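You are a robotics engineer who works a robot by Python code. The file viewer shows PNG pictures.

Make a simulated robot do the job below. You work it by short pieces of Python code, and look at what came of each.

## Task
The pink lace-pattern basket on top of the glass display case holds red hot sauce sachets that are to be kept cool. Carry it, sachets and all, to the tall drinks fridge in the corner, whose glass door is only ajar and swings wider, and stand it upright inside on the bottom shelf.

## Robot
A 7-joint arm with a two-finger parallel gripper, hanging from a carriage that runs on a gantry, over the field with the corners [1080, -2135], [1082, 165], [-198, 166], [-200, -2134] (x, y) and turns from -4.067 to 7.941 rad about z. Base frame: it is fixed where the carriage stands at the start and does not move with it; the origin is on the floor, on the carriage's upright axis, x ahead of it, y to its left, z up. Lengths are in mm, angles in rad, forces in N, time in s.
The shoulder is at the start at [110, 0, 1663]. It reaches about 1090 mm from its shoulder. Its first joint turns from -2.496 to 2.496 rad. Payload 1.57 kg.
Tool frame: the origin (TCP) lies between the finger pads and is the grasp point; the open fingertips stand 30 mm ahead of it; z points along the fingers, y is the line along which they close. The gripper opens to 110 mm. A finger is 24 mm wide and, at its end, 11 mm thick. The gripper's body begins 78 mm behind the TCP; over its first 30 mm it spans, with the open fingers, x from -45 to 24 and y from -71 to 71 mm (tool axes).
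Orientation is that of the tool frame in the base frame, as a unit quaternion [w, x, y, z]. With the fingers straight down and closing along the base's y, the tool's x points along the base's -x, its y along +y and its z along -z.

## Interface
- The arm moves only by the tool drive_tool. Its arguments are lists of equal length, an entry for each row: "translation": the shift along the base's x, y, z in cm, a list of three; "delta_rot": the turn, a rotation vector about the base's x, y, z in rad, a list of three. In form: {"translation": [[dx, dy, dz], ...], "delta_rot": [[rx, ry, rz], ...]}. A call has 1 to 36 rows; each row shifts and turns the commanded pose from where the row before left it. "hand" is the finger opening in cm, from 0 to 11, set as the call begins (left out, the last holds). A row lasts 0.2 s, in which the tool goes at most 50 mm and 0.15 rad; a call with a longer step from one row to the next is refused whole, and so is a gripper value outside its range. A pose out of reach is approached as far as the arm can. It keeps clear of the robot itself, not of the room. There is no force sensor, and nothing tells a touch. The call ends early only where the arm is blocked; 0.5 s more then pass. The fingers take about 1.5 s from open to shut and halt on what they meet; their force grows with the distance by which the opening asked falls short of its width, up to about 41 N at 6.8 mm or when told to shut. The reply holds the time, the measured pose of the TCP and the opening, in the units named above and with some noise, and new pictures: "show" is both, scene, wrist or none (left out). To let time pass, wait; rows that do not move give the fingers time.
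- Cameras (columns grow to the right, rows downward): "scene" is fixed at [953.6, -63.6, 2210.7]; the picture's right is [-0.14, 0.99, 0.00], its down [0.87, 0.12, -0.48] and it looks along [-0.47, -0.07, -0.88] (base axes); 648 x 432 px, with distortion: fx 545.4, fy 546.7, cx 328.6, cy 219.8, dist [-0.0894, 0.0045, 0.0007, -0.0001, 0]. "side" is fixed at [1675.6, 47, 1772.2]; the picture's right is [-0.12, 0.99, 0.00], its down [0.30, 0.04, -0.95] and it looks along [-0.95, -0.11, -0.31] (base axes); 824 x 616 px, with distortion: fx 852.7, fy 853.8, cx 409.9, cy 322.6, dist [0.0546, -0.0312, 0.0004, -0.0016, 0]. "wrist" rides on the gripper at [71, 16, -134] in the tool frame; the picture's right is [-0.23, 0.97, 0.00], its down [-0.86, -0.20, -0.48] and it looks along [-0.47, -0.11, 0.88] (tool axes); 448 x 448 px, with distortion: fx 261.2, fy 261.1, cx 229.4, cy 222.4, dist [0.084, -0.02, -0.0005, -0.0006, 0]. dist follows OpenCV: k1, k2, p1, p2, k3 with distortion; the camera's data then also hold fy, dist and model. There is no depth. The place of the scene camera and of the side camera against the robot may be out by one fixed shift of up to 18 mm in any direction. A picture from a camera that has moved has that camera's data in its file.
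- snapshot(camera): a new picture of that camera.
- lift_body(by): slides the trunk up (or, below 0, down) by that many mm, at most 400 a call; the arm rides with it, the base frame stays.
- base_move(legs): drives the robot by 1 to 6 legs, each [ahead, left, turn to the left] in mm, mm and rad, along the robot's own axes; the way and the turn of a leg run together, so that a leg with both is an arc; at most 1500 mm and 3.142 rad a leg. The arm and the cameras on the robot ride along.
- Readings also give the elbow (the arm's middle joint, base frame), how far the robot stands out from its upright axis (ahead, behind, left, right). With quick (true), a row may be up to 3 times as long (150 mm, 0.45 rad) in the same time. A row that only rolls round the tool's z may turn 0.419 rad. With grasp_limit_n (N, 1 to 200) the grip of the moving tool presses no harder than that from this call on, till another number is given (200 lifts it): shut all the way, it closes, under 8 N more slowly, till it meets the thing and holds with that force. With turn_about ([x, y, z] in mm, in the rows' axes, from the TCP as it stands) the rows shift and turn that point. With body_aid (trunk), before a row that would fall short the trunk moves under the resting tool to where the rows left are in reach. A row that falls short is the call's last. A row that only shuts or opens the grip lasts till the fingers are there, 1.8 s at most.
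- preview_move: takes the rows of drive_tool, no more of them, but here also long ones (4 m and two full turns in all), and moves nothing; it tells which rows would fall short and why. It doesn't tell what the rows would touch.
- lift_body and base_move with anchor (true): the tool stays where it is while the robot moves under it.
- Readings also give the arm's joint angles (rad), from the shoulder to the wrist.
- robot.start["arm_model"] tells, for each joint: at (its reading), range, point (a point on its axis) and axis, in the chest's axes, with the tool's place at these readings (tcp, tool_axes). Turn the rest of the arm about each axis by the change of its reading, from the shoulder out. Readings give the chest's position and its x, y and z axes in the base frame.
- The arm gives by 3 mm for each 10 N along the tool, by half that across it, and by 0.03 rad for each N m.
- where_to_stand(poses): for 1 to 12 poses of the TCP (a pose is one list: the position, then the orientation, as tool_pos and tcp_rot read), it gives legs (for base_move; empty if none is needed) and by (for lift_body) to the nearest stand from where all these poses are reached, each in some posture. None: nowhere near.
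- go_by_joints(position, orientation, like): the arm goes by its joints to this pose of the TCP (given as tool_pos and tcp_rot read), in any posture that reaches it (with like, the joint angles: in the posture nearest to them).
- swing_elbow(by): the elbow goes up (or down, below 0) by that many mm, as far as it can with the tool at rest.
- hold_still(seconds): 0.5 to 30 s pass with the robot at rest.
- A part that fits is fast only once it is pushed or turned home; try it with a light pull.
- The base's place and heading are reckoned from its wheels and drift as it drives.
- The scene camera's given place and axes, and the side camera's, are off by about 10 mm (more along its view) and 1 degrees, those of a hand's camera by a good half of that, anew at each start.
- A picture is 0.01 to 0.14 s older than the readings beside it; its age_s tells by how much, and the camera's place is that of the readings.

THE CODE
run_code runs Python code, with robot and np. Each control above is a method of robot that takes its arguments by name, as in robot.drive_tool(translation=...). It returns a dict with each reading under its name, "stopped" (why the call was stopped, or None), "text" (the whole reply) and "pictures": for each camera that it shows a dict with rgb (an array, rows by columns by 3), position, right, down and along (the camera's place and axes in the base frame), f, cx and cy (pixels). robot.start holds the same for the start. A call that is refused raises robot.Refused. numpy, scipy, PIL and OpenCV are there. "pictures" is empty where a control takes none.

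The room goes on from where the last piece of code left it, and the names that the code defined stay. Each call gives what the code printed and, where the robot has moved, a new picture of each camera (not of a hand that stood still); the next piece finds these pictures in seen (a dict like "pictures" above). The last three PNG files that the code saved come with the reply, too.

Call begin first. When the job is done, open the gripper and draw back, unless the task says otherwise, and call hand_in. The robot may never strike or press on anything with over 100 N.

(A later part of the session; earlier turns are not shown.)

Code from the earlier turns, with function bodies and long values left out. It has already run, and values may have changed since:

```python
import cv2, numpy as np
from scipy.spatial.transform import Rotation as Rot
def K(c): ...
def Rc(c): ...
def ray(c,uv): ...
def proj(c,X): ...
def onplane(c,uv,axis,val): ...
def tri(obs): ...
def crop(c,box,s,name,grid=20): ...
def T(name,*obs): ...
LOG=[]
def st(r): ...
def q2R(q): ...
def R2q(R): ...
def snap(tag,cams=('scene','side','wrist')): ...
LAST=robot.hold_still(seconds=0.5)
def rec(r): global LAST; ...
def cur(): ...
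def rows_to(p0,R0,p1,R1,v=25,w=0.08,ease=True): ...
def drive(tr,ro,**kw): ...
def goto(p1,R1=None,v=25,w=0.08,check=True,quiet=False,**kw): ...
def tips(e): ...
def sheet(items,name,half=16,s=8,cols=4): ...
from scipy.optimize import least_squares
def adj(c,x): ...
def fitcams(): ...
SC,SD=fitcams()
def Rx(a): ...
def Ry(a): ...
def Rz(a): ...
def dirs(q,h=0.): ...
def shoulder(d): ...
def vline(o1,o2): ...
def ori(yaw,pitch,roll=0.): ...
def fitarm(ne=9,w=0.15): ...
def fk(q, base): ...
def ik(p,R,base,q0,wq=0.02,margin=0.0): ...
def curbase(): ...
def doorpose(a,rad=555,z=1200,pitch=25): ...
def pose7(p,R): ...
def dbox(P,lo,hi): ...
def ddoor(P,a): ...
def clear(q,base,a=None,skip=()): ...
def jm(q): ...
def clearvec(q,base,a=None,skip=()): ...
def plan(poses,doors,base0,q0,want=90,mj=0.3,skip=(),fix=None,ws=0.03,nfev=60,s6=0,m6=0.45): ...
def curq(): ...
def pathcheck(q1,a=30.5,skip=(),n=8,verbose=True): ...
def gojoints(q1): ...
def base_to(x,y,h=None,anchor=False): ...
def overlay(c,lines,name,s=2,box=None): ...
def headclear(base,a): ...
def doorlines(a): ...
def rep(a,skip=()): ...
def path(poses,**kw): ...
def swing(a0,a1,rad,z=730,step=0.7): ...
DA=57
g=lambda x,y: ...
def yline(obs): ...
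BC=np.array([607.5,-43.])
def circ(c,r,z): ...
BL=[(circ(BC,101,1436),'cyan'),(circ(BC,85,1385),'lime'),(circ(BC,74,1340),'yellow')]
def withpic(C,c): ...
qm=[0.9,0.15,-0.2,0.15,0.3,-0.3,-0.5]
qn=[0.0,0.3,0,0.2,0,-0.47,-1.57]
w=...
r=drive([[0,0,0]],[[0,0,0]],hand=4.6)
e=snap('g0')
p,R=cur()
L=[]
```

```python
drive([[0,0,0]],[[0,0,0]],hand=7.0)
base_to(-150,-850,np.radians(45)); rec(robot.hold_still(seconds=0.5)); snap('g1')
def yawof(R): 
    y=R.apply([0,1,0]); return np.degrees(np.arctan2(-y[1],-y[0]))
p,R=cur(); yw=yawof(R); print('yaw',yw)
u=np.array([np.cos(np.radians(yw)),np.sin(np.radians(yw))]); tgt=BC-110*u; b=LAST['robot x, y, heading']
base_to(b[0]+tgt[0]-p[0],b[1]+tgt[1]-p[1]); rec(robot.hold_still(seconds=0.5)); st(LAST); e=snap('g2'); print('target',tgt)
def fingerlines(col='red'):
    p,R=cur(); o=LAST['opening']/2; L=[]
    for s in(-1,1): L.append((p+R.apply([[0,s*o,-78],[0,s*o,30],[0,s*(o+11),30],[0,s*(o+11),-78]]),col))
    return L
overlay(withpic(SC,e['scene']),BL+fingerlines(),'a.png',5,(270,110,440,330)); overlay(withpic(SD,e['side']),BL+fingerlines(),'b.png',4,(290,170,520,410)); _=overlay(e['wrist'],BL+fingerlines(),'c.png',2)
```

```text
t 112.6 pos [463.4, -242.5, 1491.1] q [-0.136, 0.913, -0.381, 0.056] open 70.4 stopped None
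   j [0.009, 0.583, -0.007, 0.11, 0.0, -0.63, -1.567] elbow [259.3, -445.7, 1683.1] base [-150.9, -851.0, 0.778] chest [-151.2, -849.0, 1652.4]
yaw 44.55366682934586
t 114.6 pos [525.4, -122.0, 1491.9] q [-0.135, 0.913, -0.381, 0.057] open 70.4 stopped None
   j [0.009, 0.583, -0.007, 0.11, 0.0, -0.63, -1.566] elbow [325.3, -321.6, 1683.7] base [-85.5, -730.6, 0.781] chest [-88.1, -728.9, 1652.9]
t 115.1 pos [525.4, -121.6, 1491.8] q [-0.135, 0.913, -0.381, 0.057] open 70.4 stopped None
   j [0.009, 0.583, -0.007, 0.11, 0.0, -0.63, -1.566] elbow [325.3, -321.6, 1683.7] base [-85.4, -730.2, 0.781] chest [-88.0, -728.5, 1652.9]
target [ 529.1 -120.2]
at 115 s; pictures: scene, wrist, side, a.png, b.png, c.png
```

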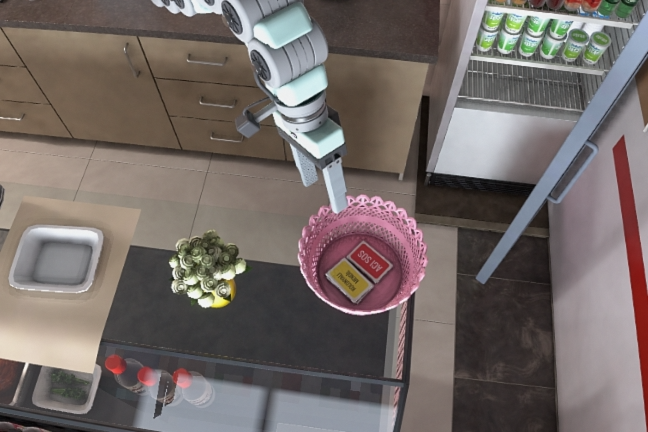

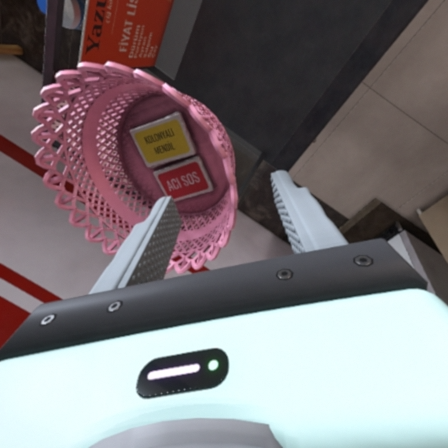

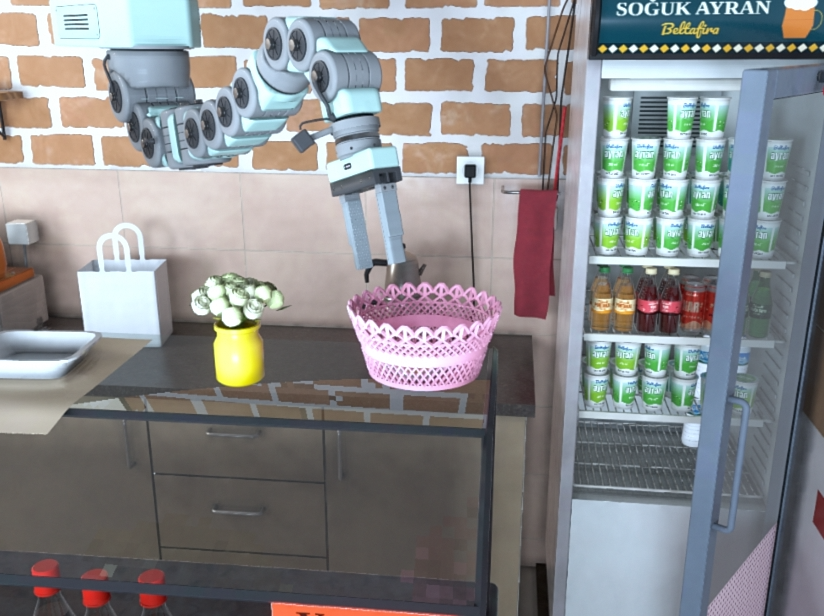

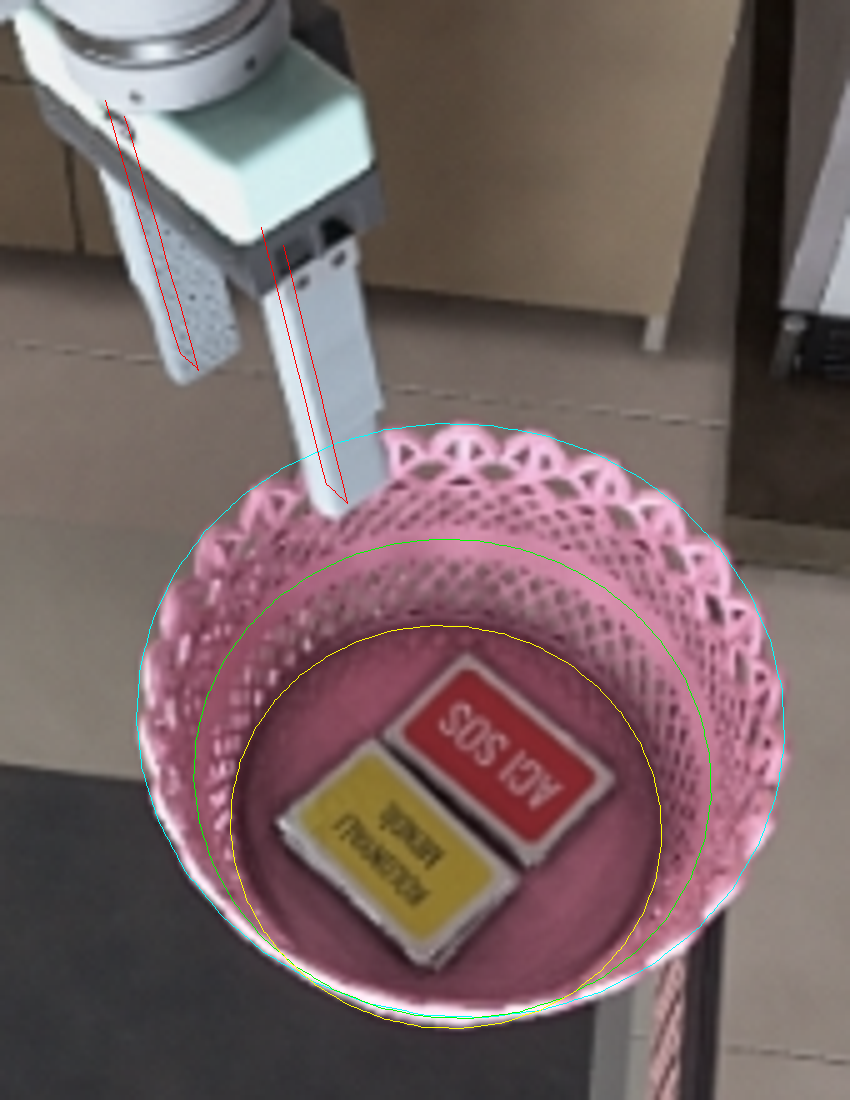

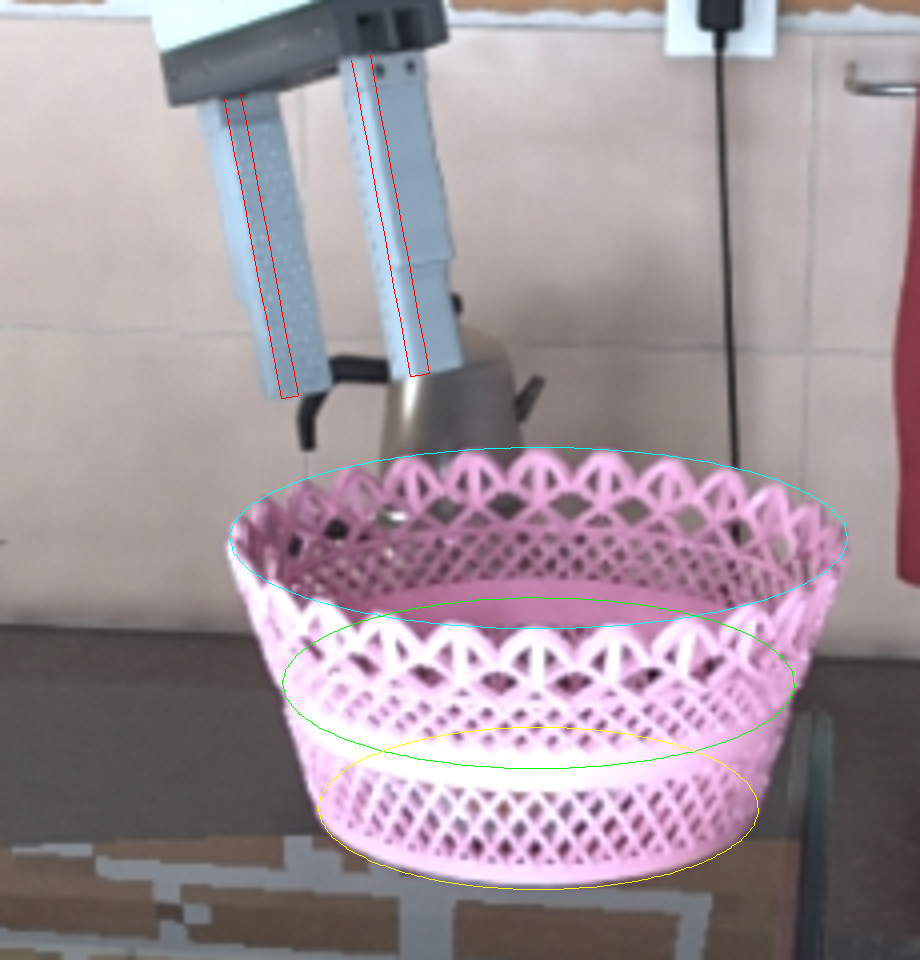

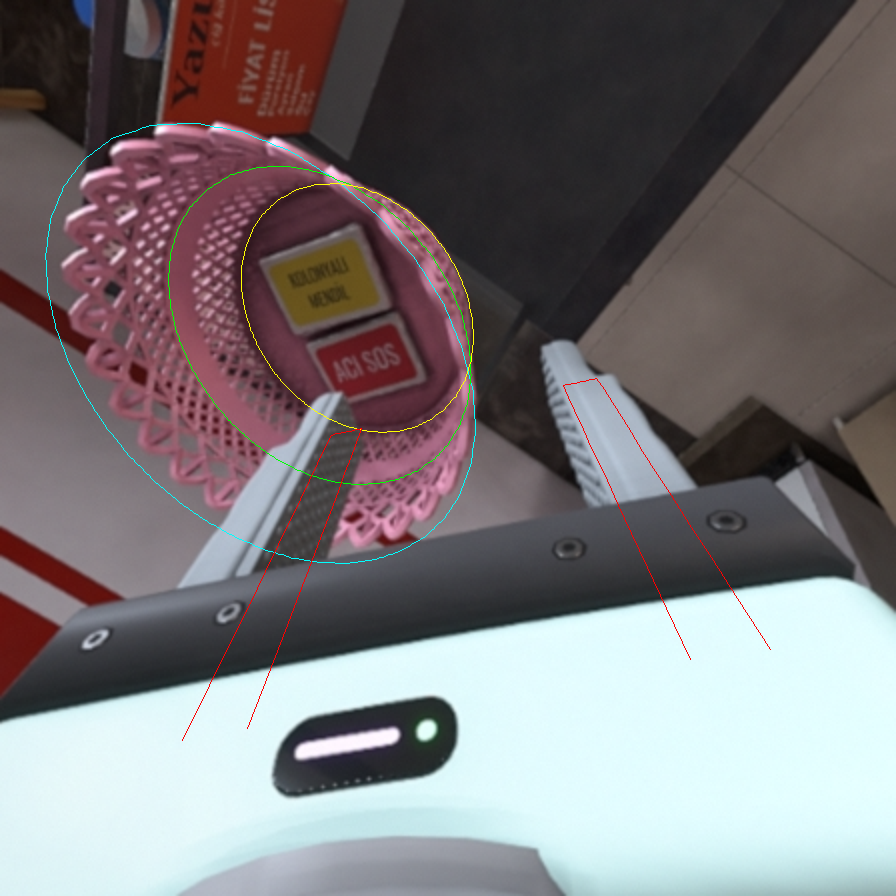

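```python
h2=lambda x,y:((x+.5)/2-.5,(y+.5)/2-.5)
W=e['wrist']
rp=[h2(*t) for t in [(160,128),(113,146),(81,182),(65,222),(61,268),(69,318),(87,362),(112,409),(141,448),(175,482),(215,509),(477,385),(470,445),(456,495),(430,526),(395,541),(360,548),(222,122),(275,139)]]
for z in (1415,1422,1429,1436):
    P=np.array([onplane(W,uv,2,z) for uv in rp])
    s=least_squares(lambda x:np.hypot(P[:,0]-x[0],P[:,1]-x[1])-x[2],[607,-43,100]); print(z,s.x,np.abs(s.fun).max().round(1))
p,R=cur(); print('cam in tool',R.inv().apply(W['position']-p))
crop(W,(130,150,330,260),6,'a.png',10)
for o,nm in ((70.4,'now'),):
    for s_ in(-1,1): print([proj(W,p+R.apply([x,s_*(o/2+t),30]))[0].round(1).tolist() for x in(12,-12) for t in(0,11)])
```

```text
1415 [613.5 -31.4 107.4] 1.9
1422 [610.8 -37.8 103.6] 1.8
1429 [608.2 -44.1  99.8] 1.8
1436 [605.5 -50.4  96.1] 1.7
cam in tool [  71.9   16.9 -132.6]
[[174.5, 198.3], [158.9, 201.7], [185.5, 228.4], [170.9, 231.4]]
[[278.7, 175.3], [296.0, 171.4], [283.5, 208.2], [299.8, 204.9]]
at 115 s; pictures: a.png
```

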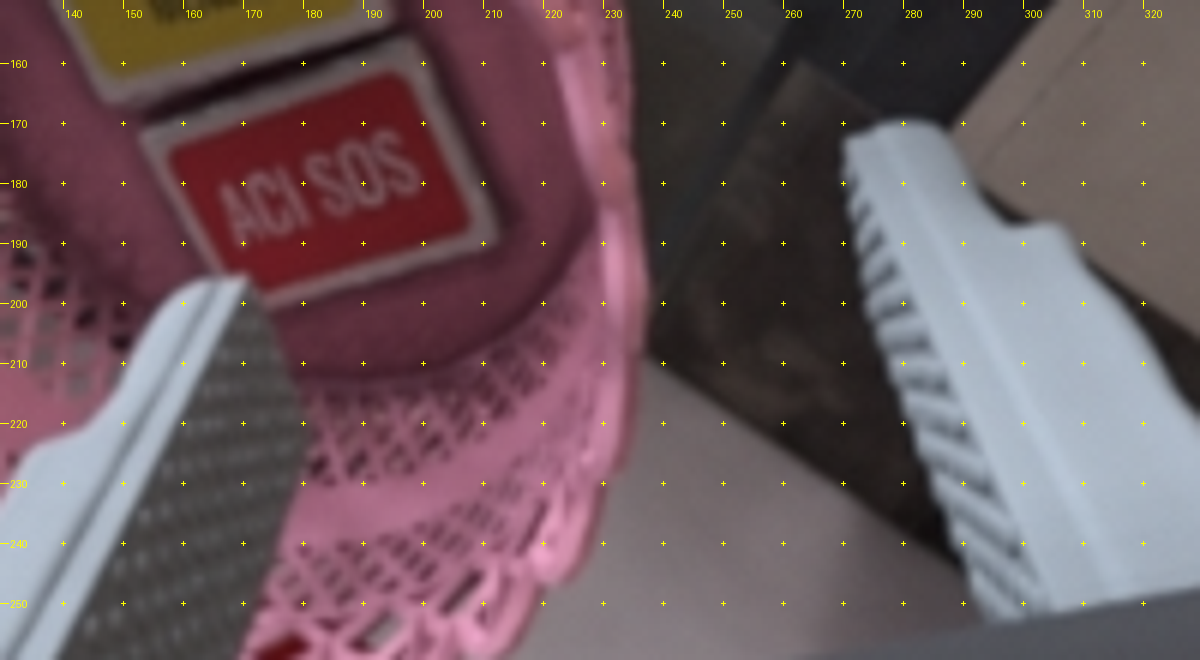

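```python
E={e['tag']:e for e in LOG}
def wadj(e,x):
    c=e['wrist']; R=q2R(e['r']['tcp_rot']); return adj(c,np.r_[R.apply(x[:3]),R.apply(x[3:6])])
FING=[('f2',100.2,-1,12,g(455,602)),('f2',100.2,1,12,g(880,506)),('e2',110.1,-1,12,g(433,607)),('e2',110.1,1,12,g(902,500)),('g2',70.4,-1,12,(170.7,195.3)),('g2',70.4,1,12,(270,173)),
      ('e2',110.1,-1,-12,g(469,688)),('g2',70.4,-1,-12,(180,219))]
FAR=[('f1',[-466,262,592],g(265,573)),('f2',[-466,262,592],g(215,745)),('f1',[-465,756,592],g(842,215)),('f2',[-465,756,592],g(893,297)),
     ('f1',[-420,255,574],g(300,636)),('f1',[-423,756,574],g(887,259)),('f2',[-423,756,574],g(945,343)),('e2',[-420,255,574],g(202,653)),('e1',[-420,255,574],g(325,397)),('e0',[-420,255,574],g(599,430)),('d1',[-420,255,574],g(540,63)),
     ('start',[-466,262,592],h2(283,76)),('b120',[-466,262,592],h2(425,35))]
def wres(x):
    o=[]
    for tag,op,s_,xx,uv in FING:
        e=E[tag]; p=np.array(e['r']['tool_pos']); R=q2R(e['r']['tcp_rot']); o+=list((proj(wadj(e,x),p+R.apply([np.sign(xx)*x[6],s_*op/2,30]))[0]-uv)/1.5)
    for tag,X,uv in FAR: o+=list((proj(wadj(E[tag],x),X)[0]-uv)/2.5)
    return np.r_[o,x[:3]/7,x[3:6]/0.012,(x[6]-11)/2]
s=least_squares(wres,np.r_[np.zeros(6),11],x_scale=[1,1,1,.001,.001,.001,1],loss='soft_l1'); WX=s.x; print(WX[:3],WX[3:6]*1000,WX[6]); print(s.fun)
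W=wadj(E['g2'],WX)
for z in (1429,1436,1442):
    P=np.array([onplane(W,uv,2,z) for uv in rp])
    s=least_squares(lambda x:np.hypot(P[:,0]-x[0],P[:,1]-x[1])-x[2],[607,-43,100]); print(z,s.x,np.abs(s.fun).max().round(1))
```

```text
[-0.3  5.8 -7.1] [8.  1.7 5. ] 11.018126362915021
[ 0.6 -0.3 -0.  -0.  -0.6 -1.2 -0.8 -0.6  0.5  1.1  0.6  1.1 -0.9 -1.7  1.   3.2  0.3  0.2 -0.2  0.4  0.2  0.6  0.1  0.6 -0.3  0.2 -0.3 -0.4 -0.4
  0.2  0.   0.1  0.2 -0.3  0.7  0.2  0.4  0.4 -0.6 -1.3 -0.5 -1.7 -0.   0.8 -1.   0.7  0.1  0.4  0. ]
1429 [607.4 -42.2 103.7] 1.7
1436 [604.6 -48.7  99.9] 1.6
1442 [602.2 -54.1  96.6] 1.6
at 115 s; pictures: none, as the robot has not moved
```

```python
BCr=np.array([605.5,-47.]); RIMZ=1434.5
tgt=BCr-94*u; p,R=cur(); b=LAST['robot x, y, heading']
base_to(b[0]+tgt[0]-p[0],b[1]+tgt[1]-p[1])
st(rec(robot.lift_body(by=float(1413-LAST['tool_pos'][2])))); rec(robot.hold_still(seconds=0.5)); st(LAST); e=snap('g3'); print(tgt)
BLr=[(circ(BCr,101,RIMZ),'cyan'),(circ(BCr,85,1384),'lime'),(circ(BCr,73,1340),'yellow')]
overlay(withpic(SC,e['scene']),fingerlines(),'a.png',5,(270,130,440,330)); overlay(withpic(SD,e['side']),fingerlines(),'b.png',4,(290,190,520,410)); _=overlay(wadj(e,WX),BLr+fingerlines(),'c.png',2)
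```

```text
t 115.9 pos [539.7, -110.9, 1490.5] q [-0.135, 0.913, -0.381, 0.057] open 70.4 stopped None
   j [0.009, 0.583, -0.007, 0.11, 0.0, -0.63, -1.566] elbow [335.1, -317.3, 1681.7] base [-75.1, -721.7, 0.778] chest [-74.7, -719.5, 1653.1]
t 117.4 pos [539.3, -111.4, 1413.8] q [-0.135, 0.913, -0.381, 0.057] open 70.4 stopped None
   j [0.009, 0.581, -0.007, 0.11, 0.0, -0.63, -1.566] elbow [335.4, -313.6, 1607.2] base [-75.4, -721.9, 0.778] chest [-74.7, -718.8, 1578.7]
t 117.9 pos [539.3, -111.5, 1413.6] q [-0.135, 0.913, -0.381, 0.057] open 70.4 stopped None
   j [0.009, 0.581, -0.007, 0.11, 0.0, -0.63, -1.567] elbow [335.4, -313.6, 1607.2] base [-75.4, -721.9, 0.778] chest [-74.7, -718.9, 1578.7]
[ 538.5 -112.9]
at 118 s; pictures: scene, wrist, side, a.png, b.png, c.png
```

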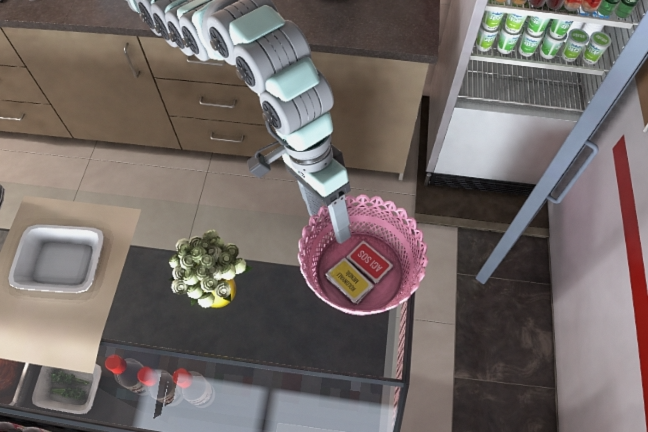

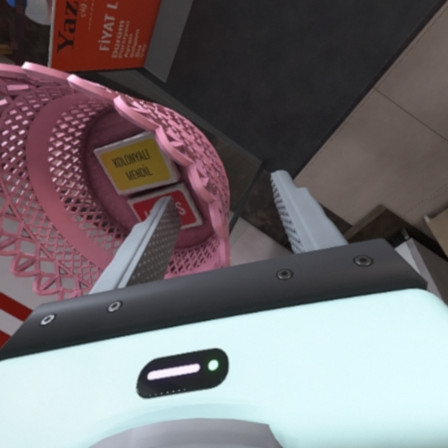

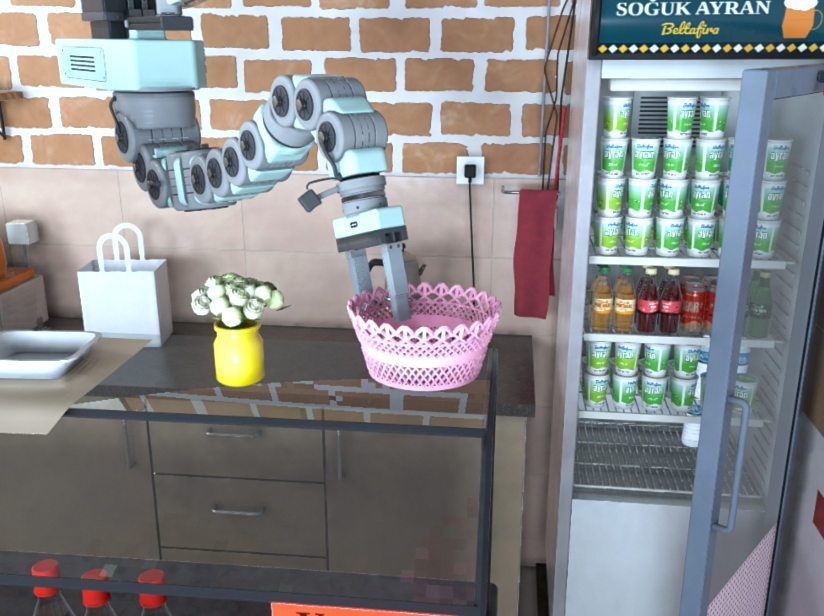

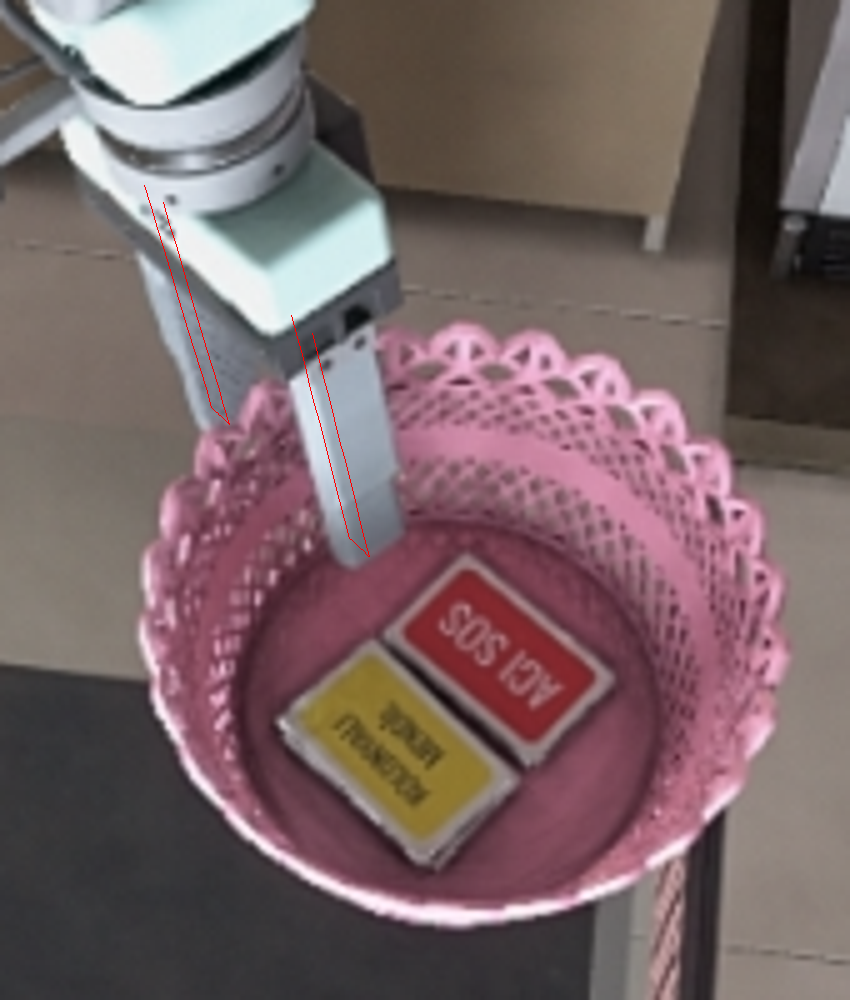

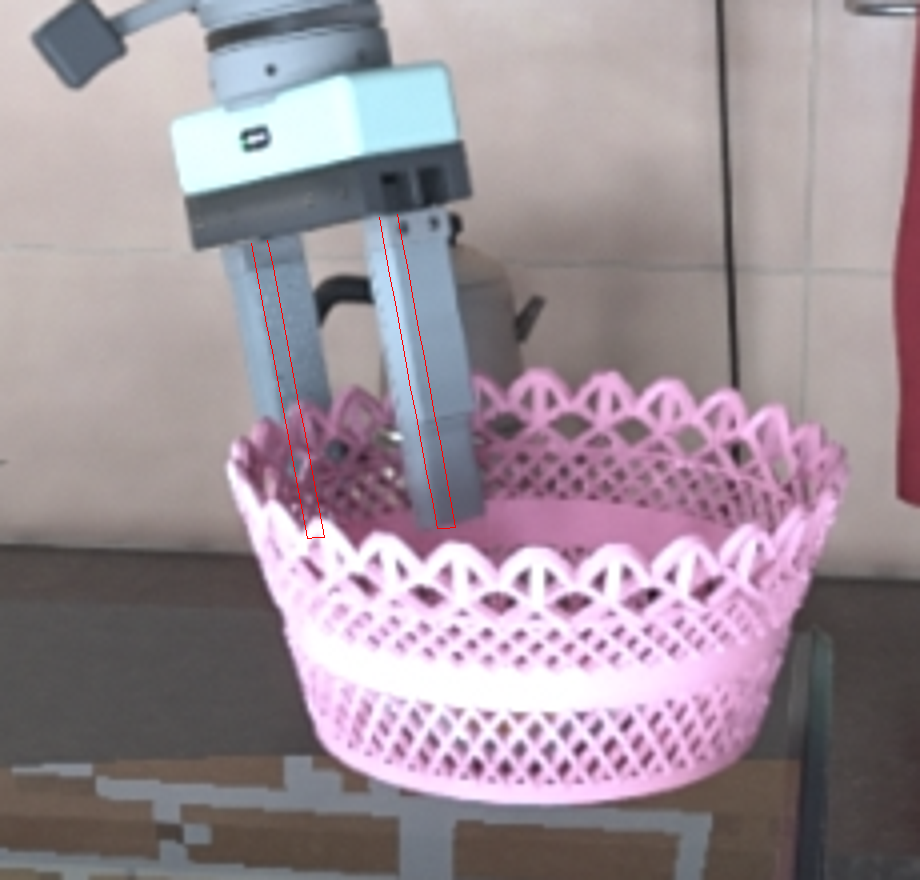

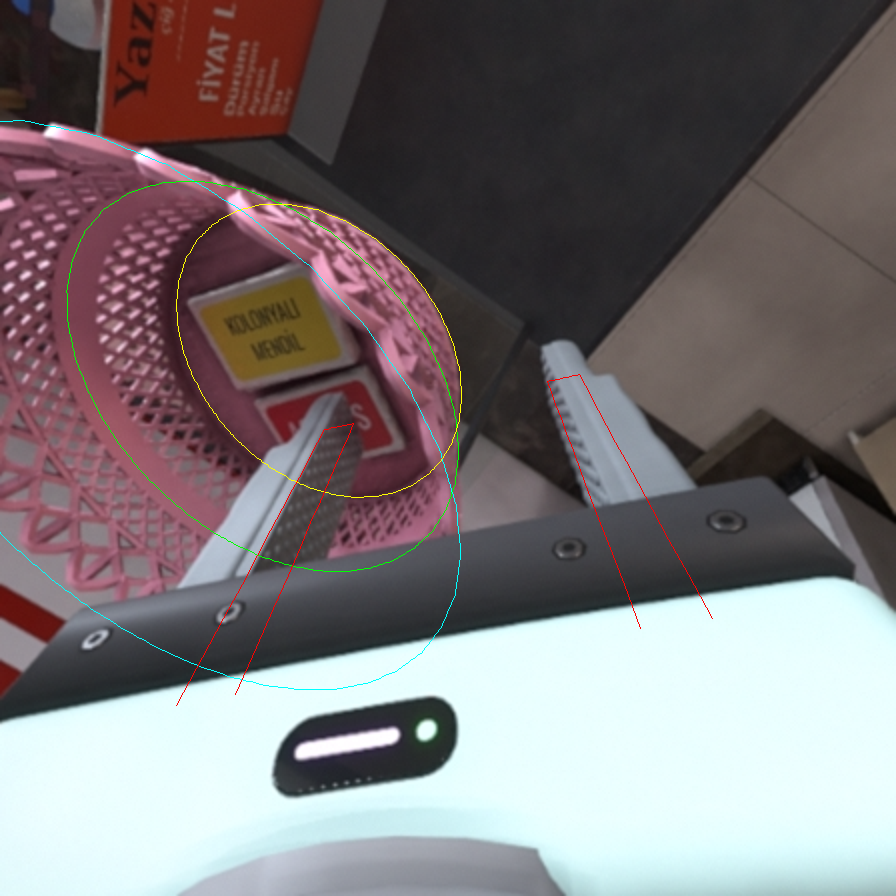

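```python
st(rec(robot.lift_body(by=-5)))
st(drive([[0,0,0]],[[0,0,0]],hand=1.8))
st(drive([[0,0,0]]*2,[[0,0,0]]*2,hand=0.0)); rec(robot.hold_still(seconds=0.7)); st(LAST); e=snap('g4')
overlay(withpic(SD,e['side']),BL,'b.png',4,(290,190,520,410)); _=overlay(wadj(e,WX),BLr,'c.png',2)
```

```text
t 118.6 pos [540.6, -111.3, 1408.5] q [-0.136, 0.913, -0.381, 0.058] open 70.4 stopped None
   j [0.009, 0.579, -0.007, 0.113, 0.0, -0.632, -1.566] elbow [334.9, -313.3, 1597.1] base [-75.4, -721.9, 0.778] chest [-75.8, -719.8, 1572.0]
t 119.9 pos [540.7, -111.5, 1408.4] q [-0.136, 0.913, -0.381, 0.058] open 17.8 stopped None
   j [0.009, 0.579, -0.007, 0.112, 0.0, -0.63, -1.566] elbow [334.9, -313.3, 1597.1] base [-75.4, -721.9, 0.778] chest [-75.8, -719.8, 1572.1]
t 120.9 pos [540.7, -111.5, 1408.6] q [-0.135, 0.912, -0.382, 0.057] open 2.3 stopped None
   j [0.009, 0.581, -0.005, 0.11, 0.002, -0.63, -1.566] elbow [335.9, -314.6, 1598.9] base [-75.4, -721.9, 0.778] chest [-75.8, -719.8, 1572.1]
t 121.6 pos [540.7, -111.5, 1408.6] q [-0.135, 0.912, -0.382, 0.057] open 2.3 stopped None
   j [0.009, 0.581, -0.005, 0.11, 0.002, -0.63, -1.566] elbow [335.9, -314.6, 1598.9] base [-75.4, -721.9, 0.778] chest [-75.8, -719.8, 1572.1]
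at 122 s; pictures: scene, wrist, side, b.png, c.png
```

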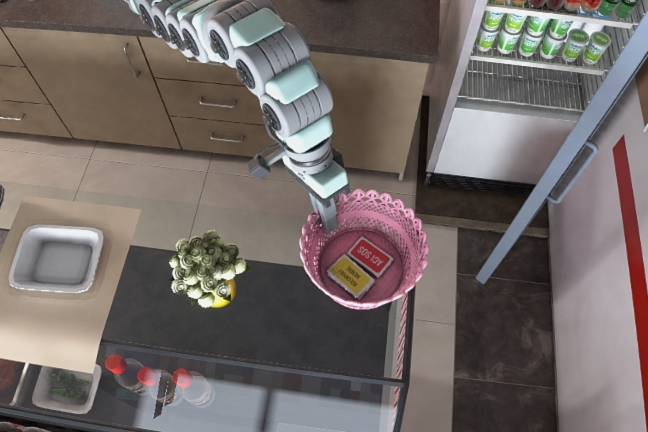

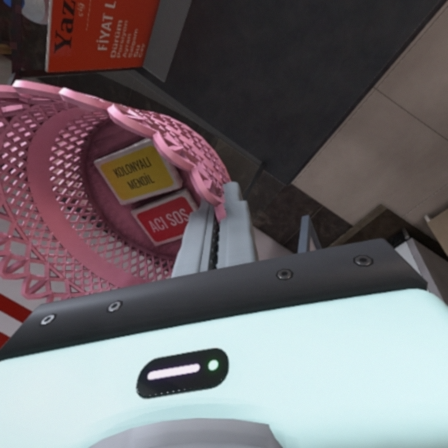

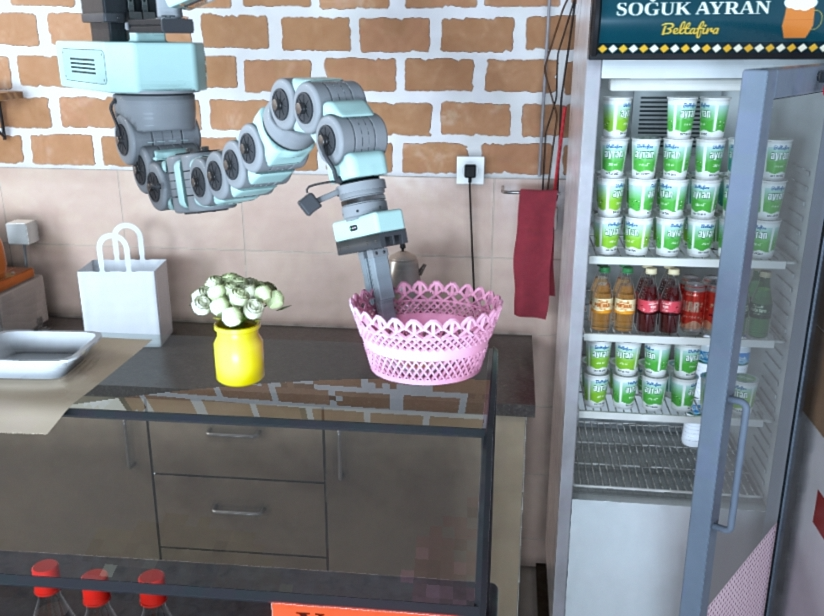

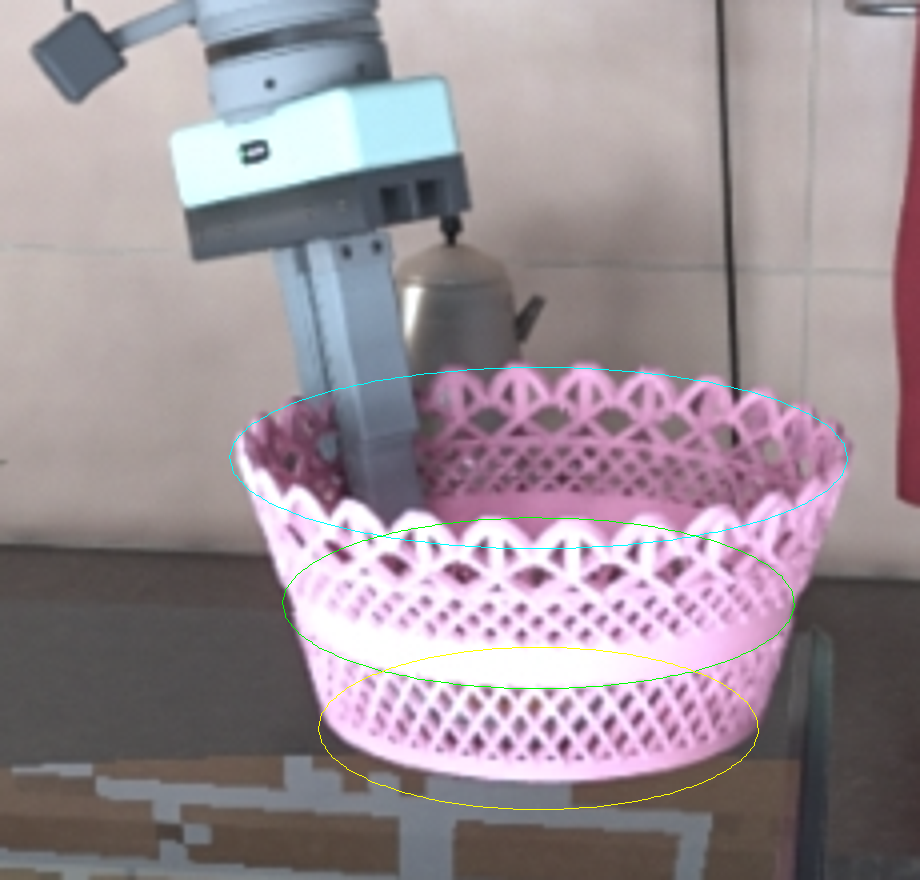

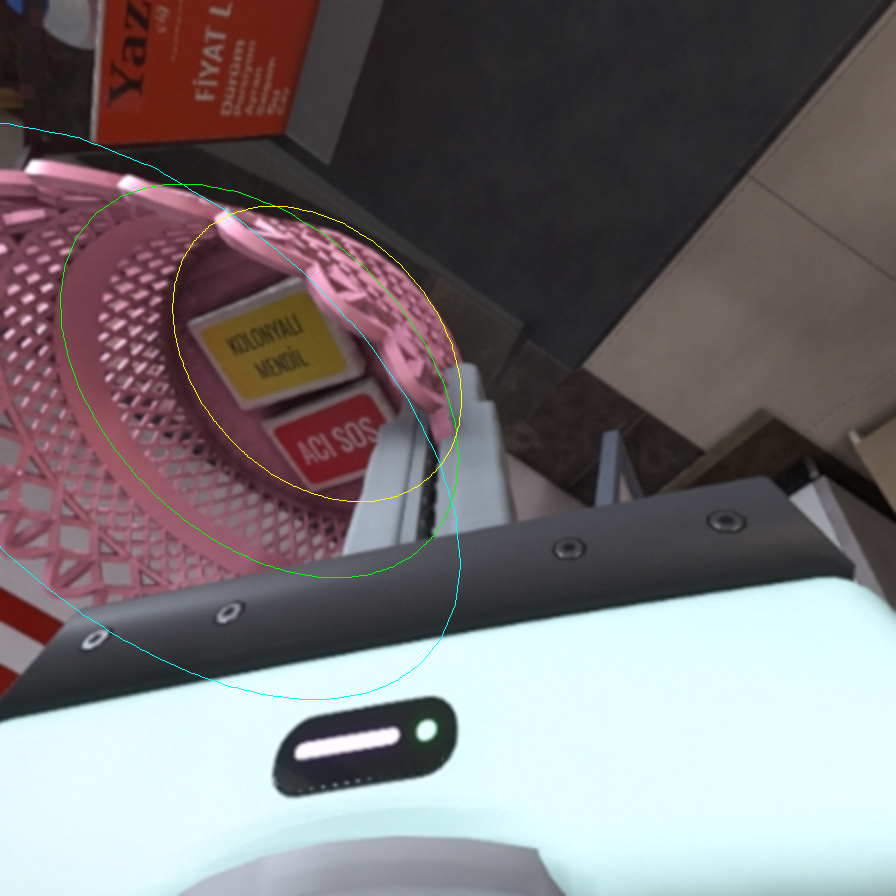

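```python
st(rec(robot.lift_body(by=20))); st(rec(robot.lift_body(by=40))); rec(robot.hold_still(seconds=1.5)); st(LAST); e=snap('g5')
crop(e['scene'],(280,150,450,310),6,'a.png',10); crop(e['side'],(330,210,520,360),6,'b.png',10)
print('wrist diff to before the lift',np.abs(e['wrist']['rgb'][90:260,60:220].astype(int)-LOG[-2]['wrist']['rgb'][90:260,60:220].astype(int)).mean())
```

```text
t 122.6 pos [539.1, -112.0, 1428.7] q [-0.134, 0.913, -0.382, 0.057] open 9.7 stopped None
   j [0.012, 0.588, -0.01, 0.103, 0.0, -0.627, -1.564] elbow [335.2, -313.4, 1621.3] base [-75.4, -722.0, 0.778] chest [-75.2, -718.9, 1588.7]
t 124.0 pos [540.4, -112.5, 1467.9] q [-0.134, 0.913, -0.382, 0.057] open 2.1 stopped None
   j [0.002, 0.581, -0.002, 0.108, -0.002, -0.63, -1.569] elbow [334.9, -311.6, 1658.5] base [-75.4, -722.0, 0.778] chest [-74.6, -719.3, 1631.4]
t 125.5 pos [540.3, -112.5, 1468.2] q [-0.134, 0.913, -0.382, 0.057] open 2.1 stopped None
   j [0.002, 0.583, -0.002, 0.108, -0.002, -0.628, -1.569] elbow [334.9, -311.6, 1658.5] base [-75.4, -721.9, 0.778] chest [-74.6, -719.3, 1631.4]
wrist diff to before the lift 30.93439950980392
at 125 s; pictures: scene, wrist, side, a.png, b.png
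```

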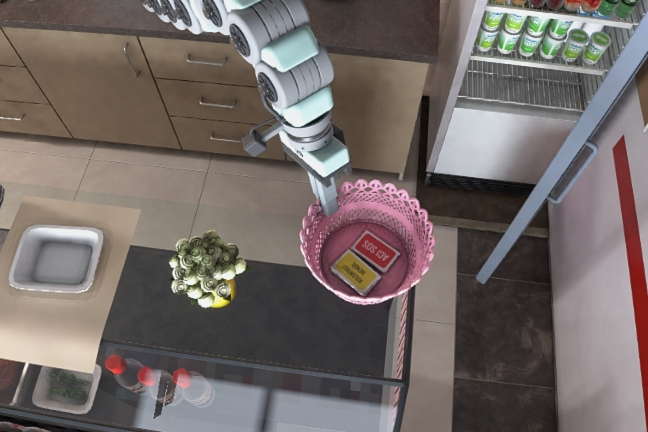

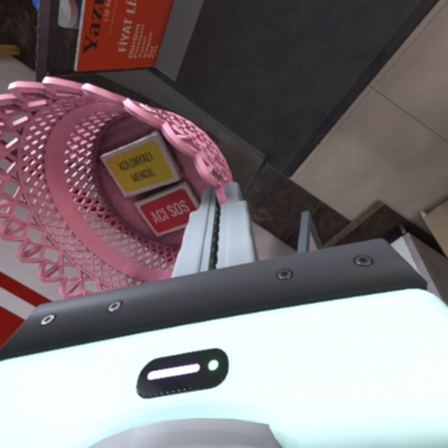

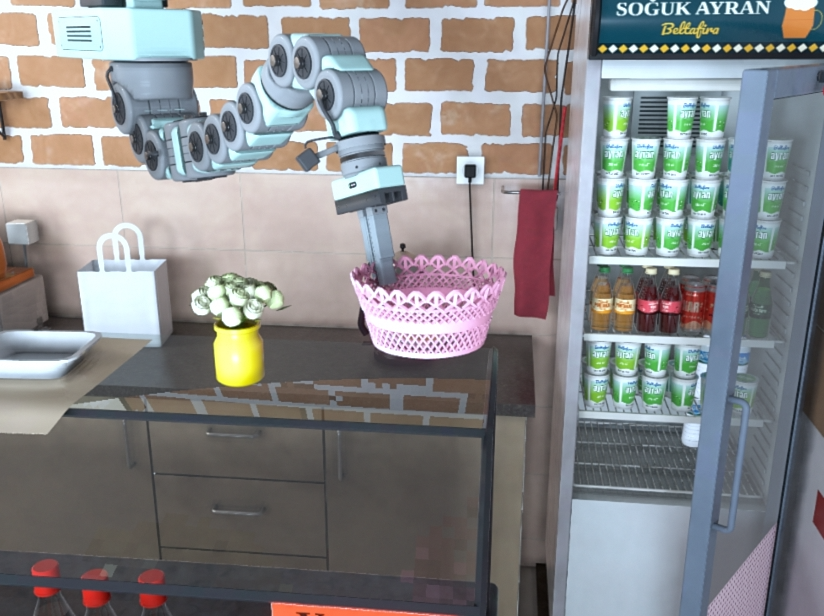

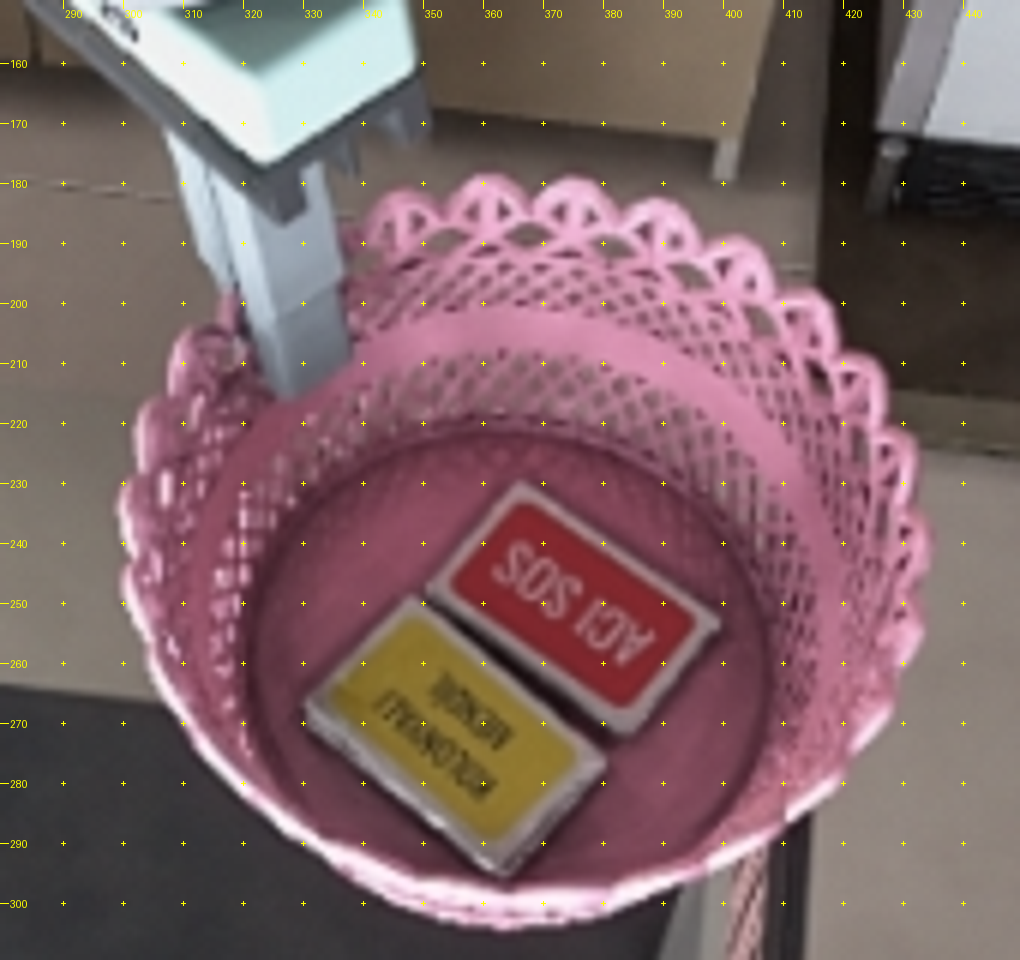

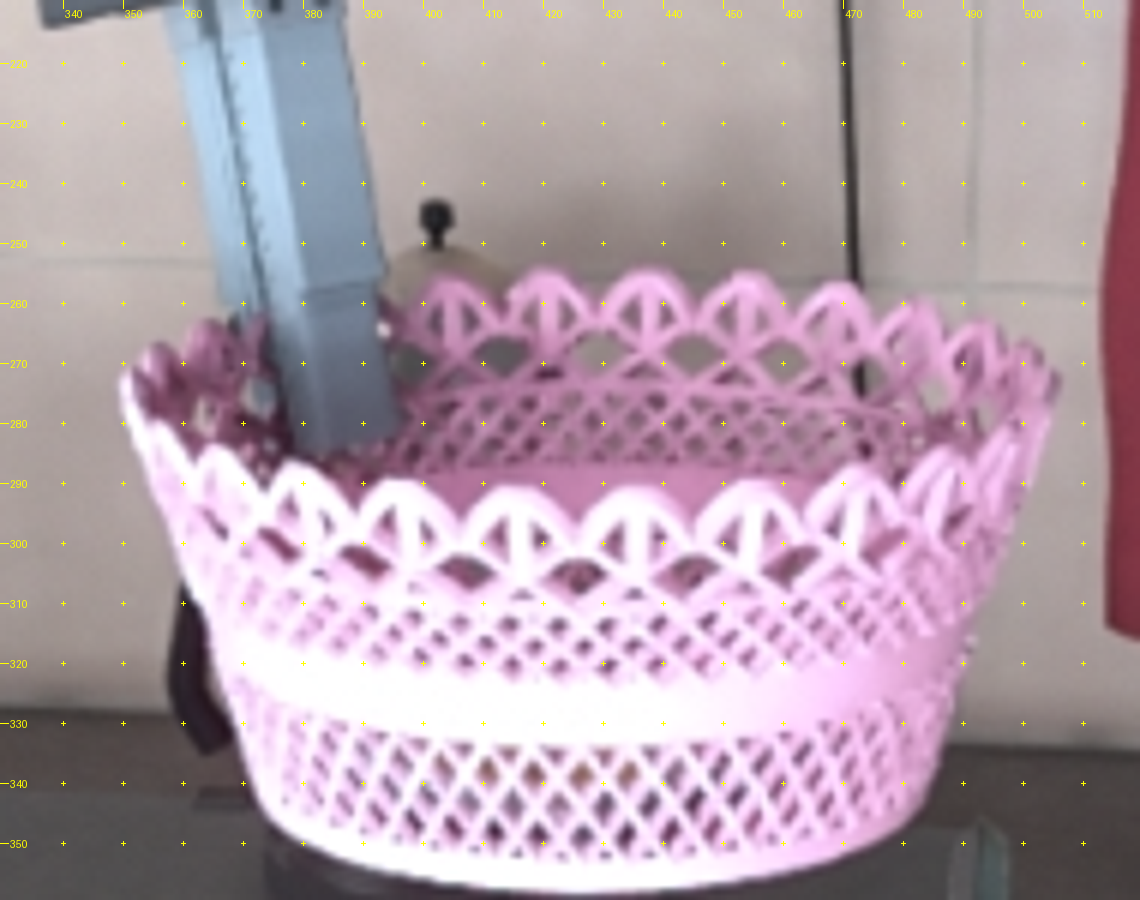

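```python
def fitrim(obs,x0,r=101.):
    # obs: (camera, list of pixels on the scallop tips); x: centre xyz, tilt rotvec xy
    def res(x):
        n=Rot.from_rotvec([x[3],x[4],0]).apply([0,0,1]); t=np.linspace(0,2*np.pi,720)
        C=x[:3]+Rot.from_rotvec([x[3],x[4],0]).apply(np.c_[r*np.cos(t),r*np.sin(t),0*t]); o=[]
        for c,uvs in obs:
            U=proj(c,C)
            for uv in uvs:
                d=U-uv; i=np.argmin((d**2).sum(1)); tg=U[(i+1)%719]-U[i-1]; tg/=np.linalg.norm(tg); o.append(d[i,0]*tg[1]-d[i,1]*tg[0])
        return np.array(o)
    s=least_squares(res,x0,x_scale=[1,1,1,.01,.01]); return s.x,np.abs(s.fun).max()
sc5=[(347,181),(361,178.5),(375,179),(389,182.5),(402,189),(414,197.5),(424,209),(431,223),(434.5,240),(432.5,256),(427,269),(418,280),(396,294),(379,301),(363,303),(346,299),(318,283),(304,260),(300,248),(299,232),(303,217),(310,205)]
sd5=[(404,255.7),(420,254.3),(437,254.2),(454,254.7),(469,256.5),(482,259.5),(493,263),(501,267),(505,272),(487,284.5),(472,287.5),(455,289.5),(436,290.7),(416,290.7),(396,289.5),(379,287),(365,284),(350,272),(355,266.5),(364,263)]
x,err=fitrim([(SC,sc5),(SD,sd5)],[607,-43,1475,0,0]); print(x[:3],np.degrees(x[3:]),err)
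Rb=Rot.from_rotvec([x[3],x[4],0]); base=x[:3]+Rb.apply(circ([0,0],72,-94)); print('lowest',base[base[:,2].argmin()],'highest',base[base[:,2].argmax()])
print(LAST['text'])
```

```text
[ 602.7  -38.6 1476.9] [ 0.4 -1.1] 2.4196755183301097
lowest [ 536.9  -62.5 1381.4] highest [ 672.2  -13.3 1384.5]
time: 125.5
tool_pos: [540.3, -112.5, 1468.2]
tcp_rot: [-0.134, 0.913, -0.382, 0.057]
opening: 2.1
joint angles: [0.002, 0.583, -0.002, 0.108, -0.002, -0.628, -1.569]
elbow: [334.9, -311.6, 1658.5]
trunk travel left (down, up): [-568.0, 27.0]
robot x, y, heading: [-75.4, -721.9, 0.778]
stands out: [895.0, 140.0, 123.0, 100.0]
chest position: [-74.6, -719.3, 1631.4]
chest axes: [[0.7119, 0.7023, -0.0001], [-0.7023, 0.7119, 0.0], [0.0001, 0.0001, 1.0]]
at 125 s; pictures: none, as the robot has not moved
```

```python
def o(r,tag): print(tag,'t',r['time'],'open',r['opening'],'z',r['tool_pos'][2],r['stopped'])
r=rec(robot.lift_body(by=-37)); o(r,'lift-37')
r=rec(robot.hold_still(seconds=0.5)); o(r,'hold'); e=snap('g6')
def wd(a,b): return np.abs(a['wrist']['rgb'][130:235,95:200].astype(float)-b['wrist']['rgb'][130:235,95:200]).mean().round(1)
print(wd(LOG[-1],LOG[-2]))
crop(e['side'],(330,230,520,400),5,'b.png',10)
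```

```text
lift-37 t 126.6 open 2.1 z 1431.8 None
hold t 127.1 open 2.1 z 1431.3 None
4.4
at 127 s; pictures: scene, wrist, side, b.png
```

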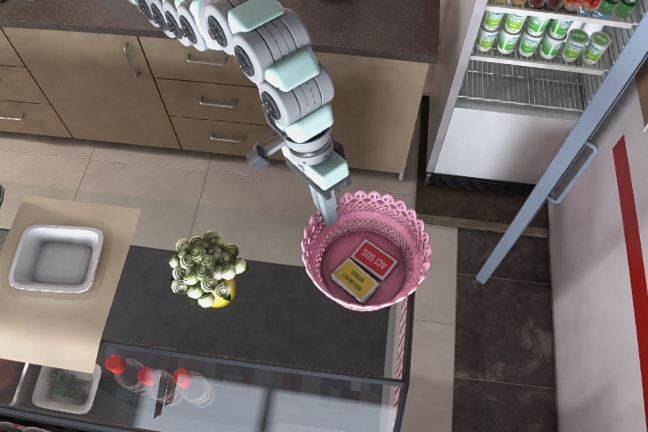

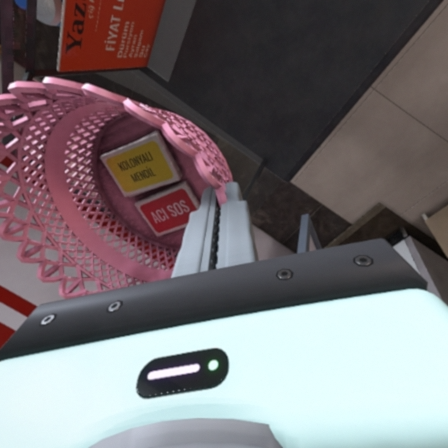

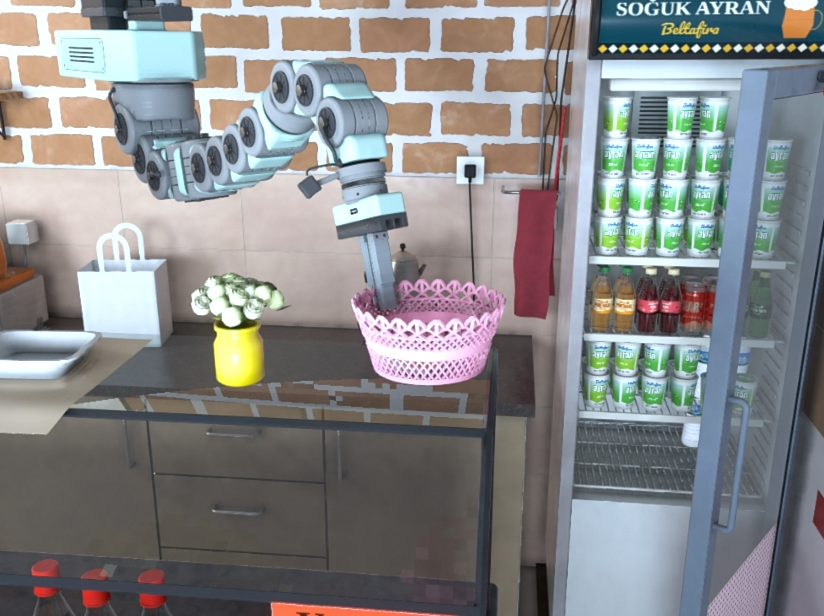

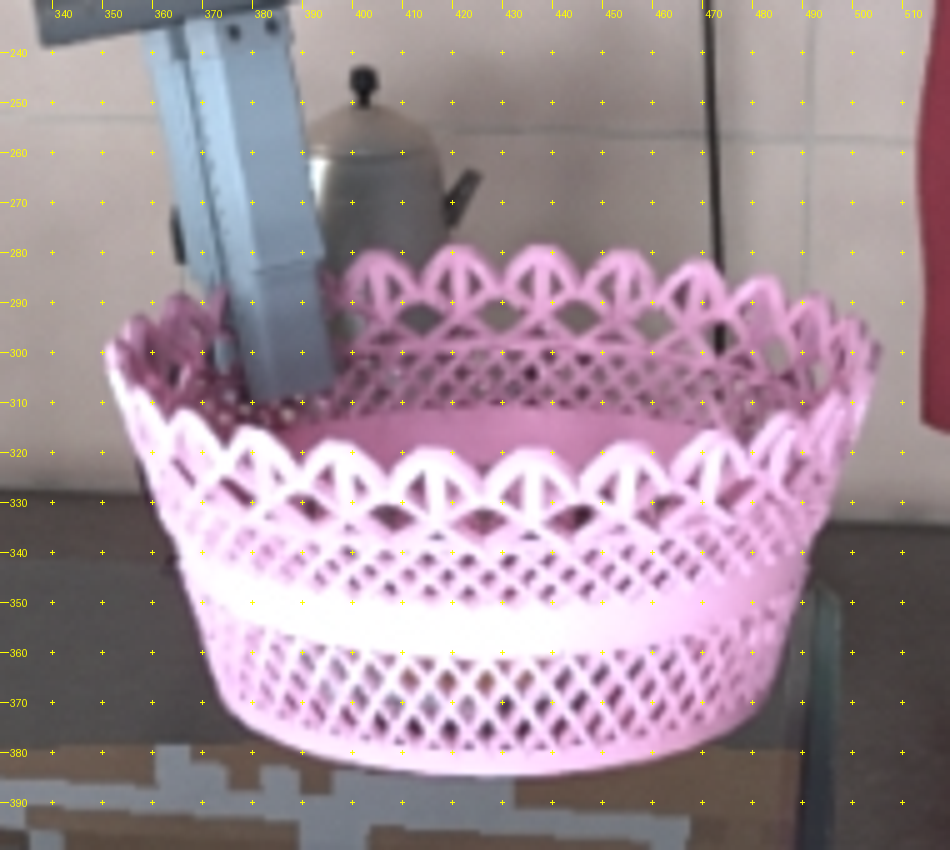

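```python
ref=LOG[-1]
def chk(r,tag):
    o(r,tag); e=snap(tag,cams=('wrist',)); print('      wrist diff',wd(e,ref))
Z=[[0,0,0]]
chk(drive(Z,Z),'drive nohand')
chk(drive(Z*3,Z*3),'drive nohand 3')
chk(rec(robot.lift_body(by=3)),'lift+3')
chk(rec(robot.hold_still(seconds=0.5)),'hold')
chk(rec(robot.base_move(legs=[[-5,0,0]])),'base')
chk(drive(Z,Z),'drive nohand')
chk(rec(robot.base_move(legs=[[5,0,0]])),'base')
chk(rec(robot.lift_body(by=-3)),'lift-3')
```

```text
drive nohand t 127.3 open 2.1 z 1431.3 None
      wrist diff 4.6
drive nohand 3 t 128.0 open 2.1 z 1430.8 None
      wrist diff 3.5
lift+3 t 128.7 open 2.1 z 1433.4 None
      wrist diff 3.3
hold t 129.2 open 2.1 z 1433.4 None
      wrist diff 1.3
base t 129.9 open 2.1 z 1432.0 None
      wrist diff 4.2
drive nohand t 130.1 open 2.1 z 1432.0 None
      wrist diff 2.1
base t 130.8 open 2.1 z 1433.8 None
      wrist diff 6.5
lift-3 t 131.4 open 2.1 z 1430.6 None
      wrist diff 7.6
at 131 s; pictures: scene, wrist, side
```

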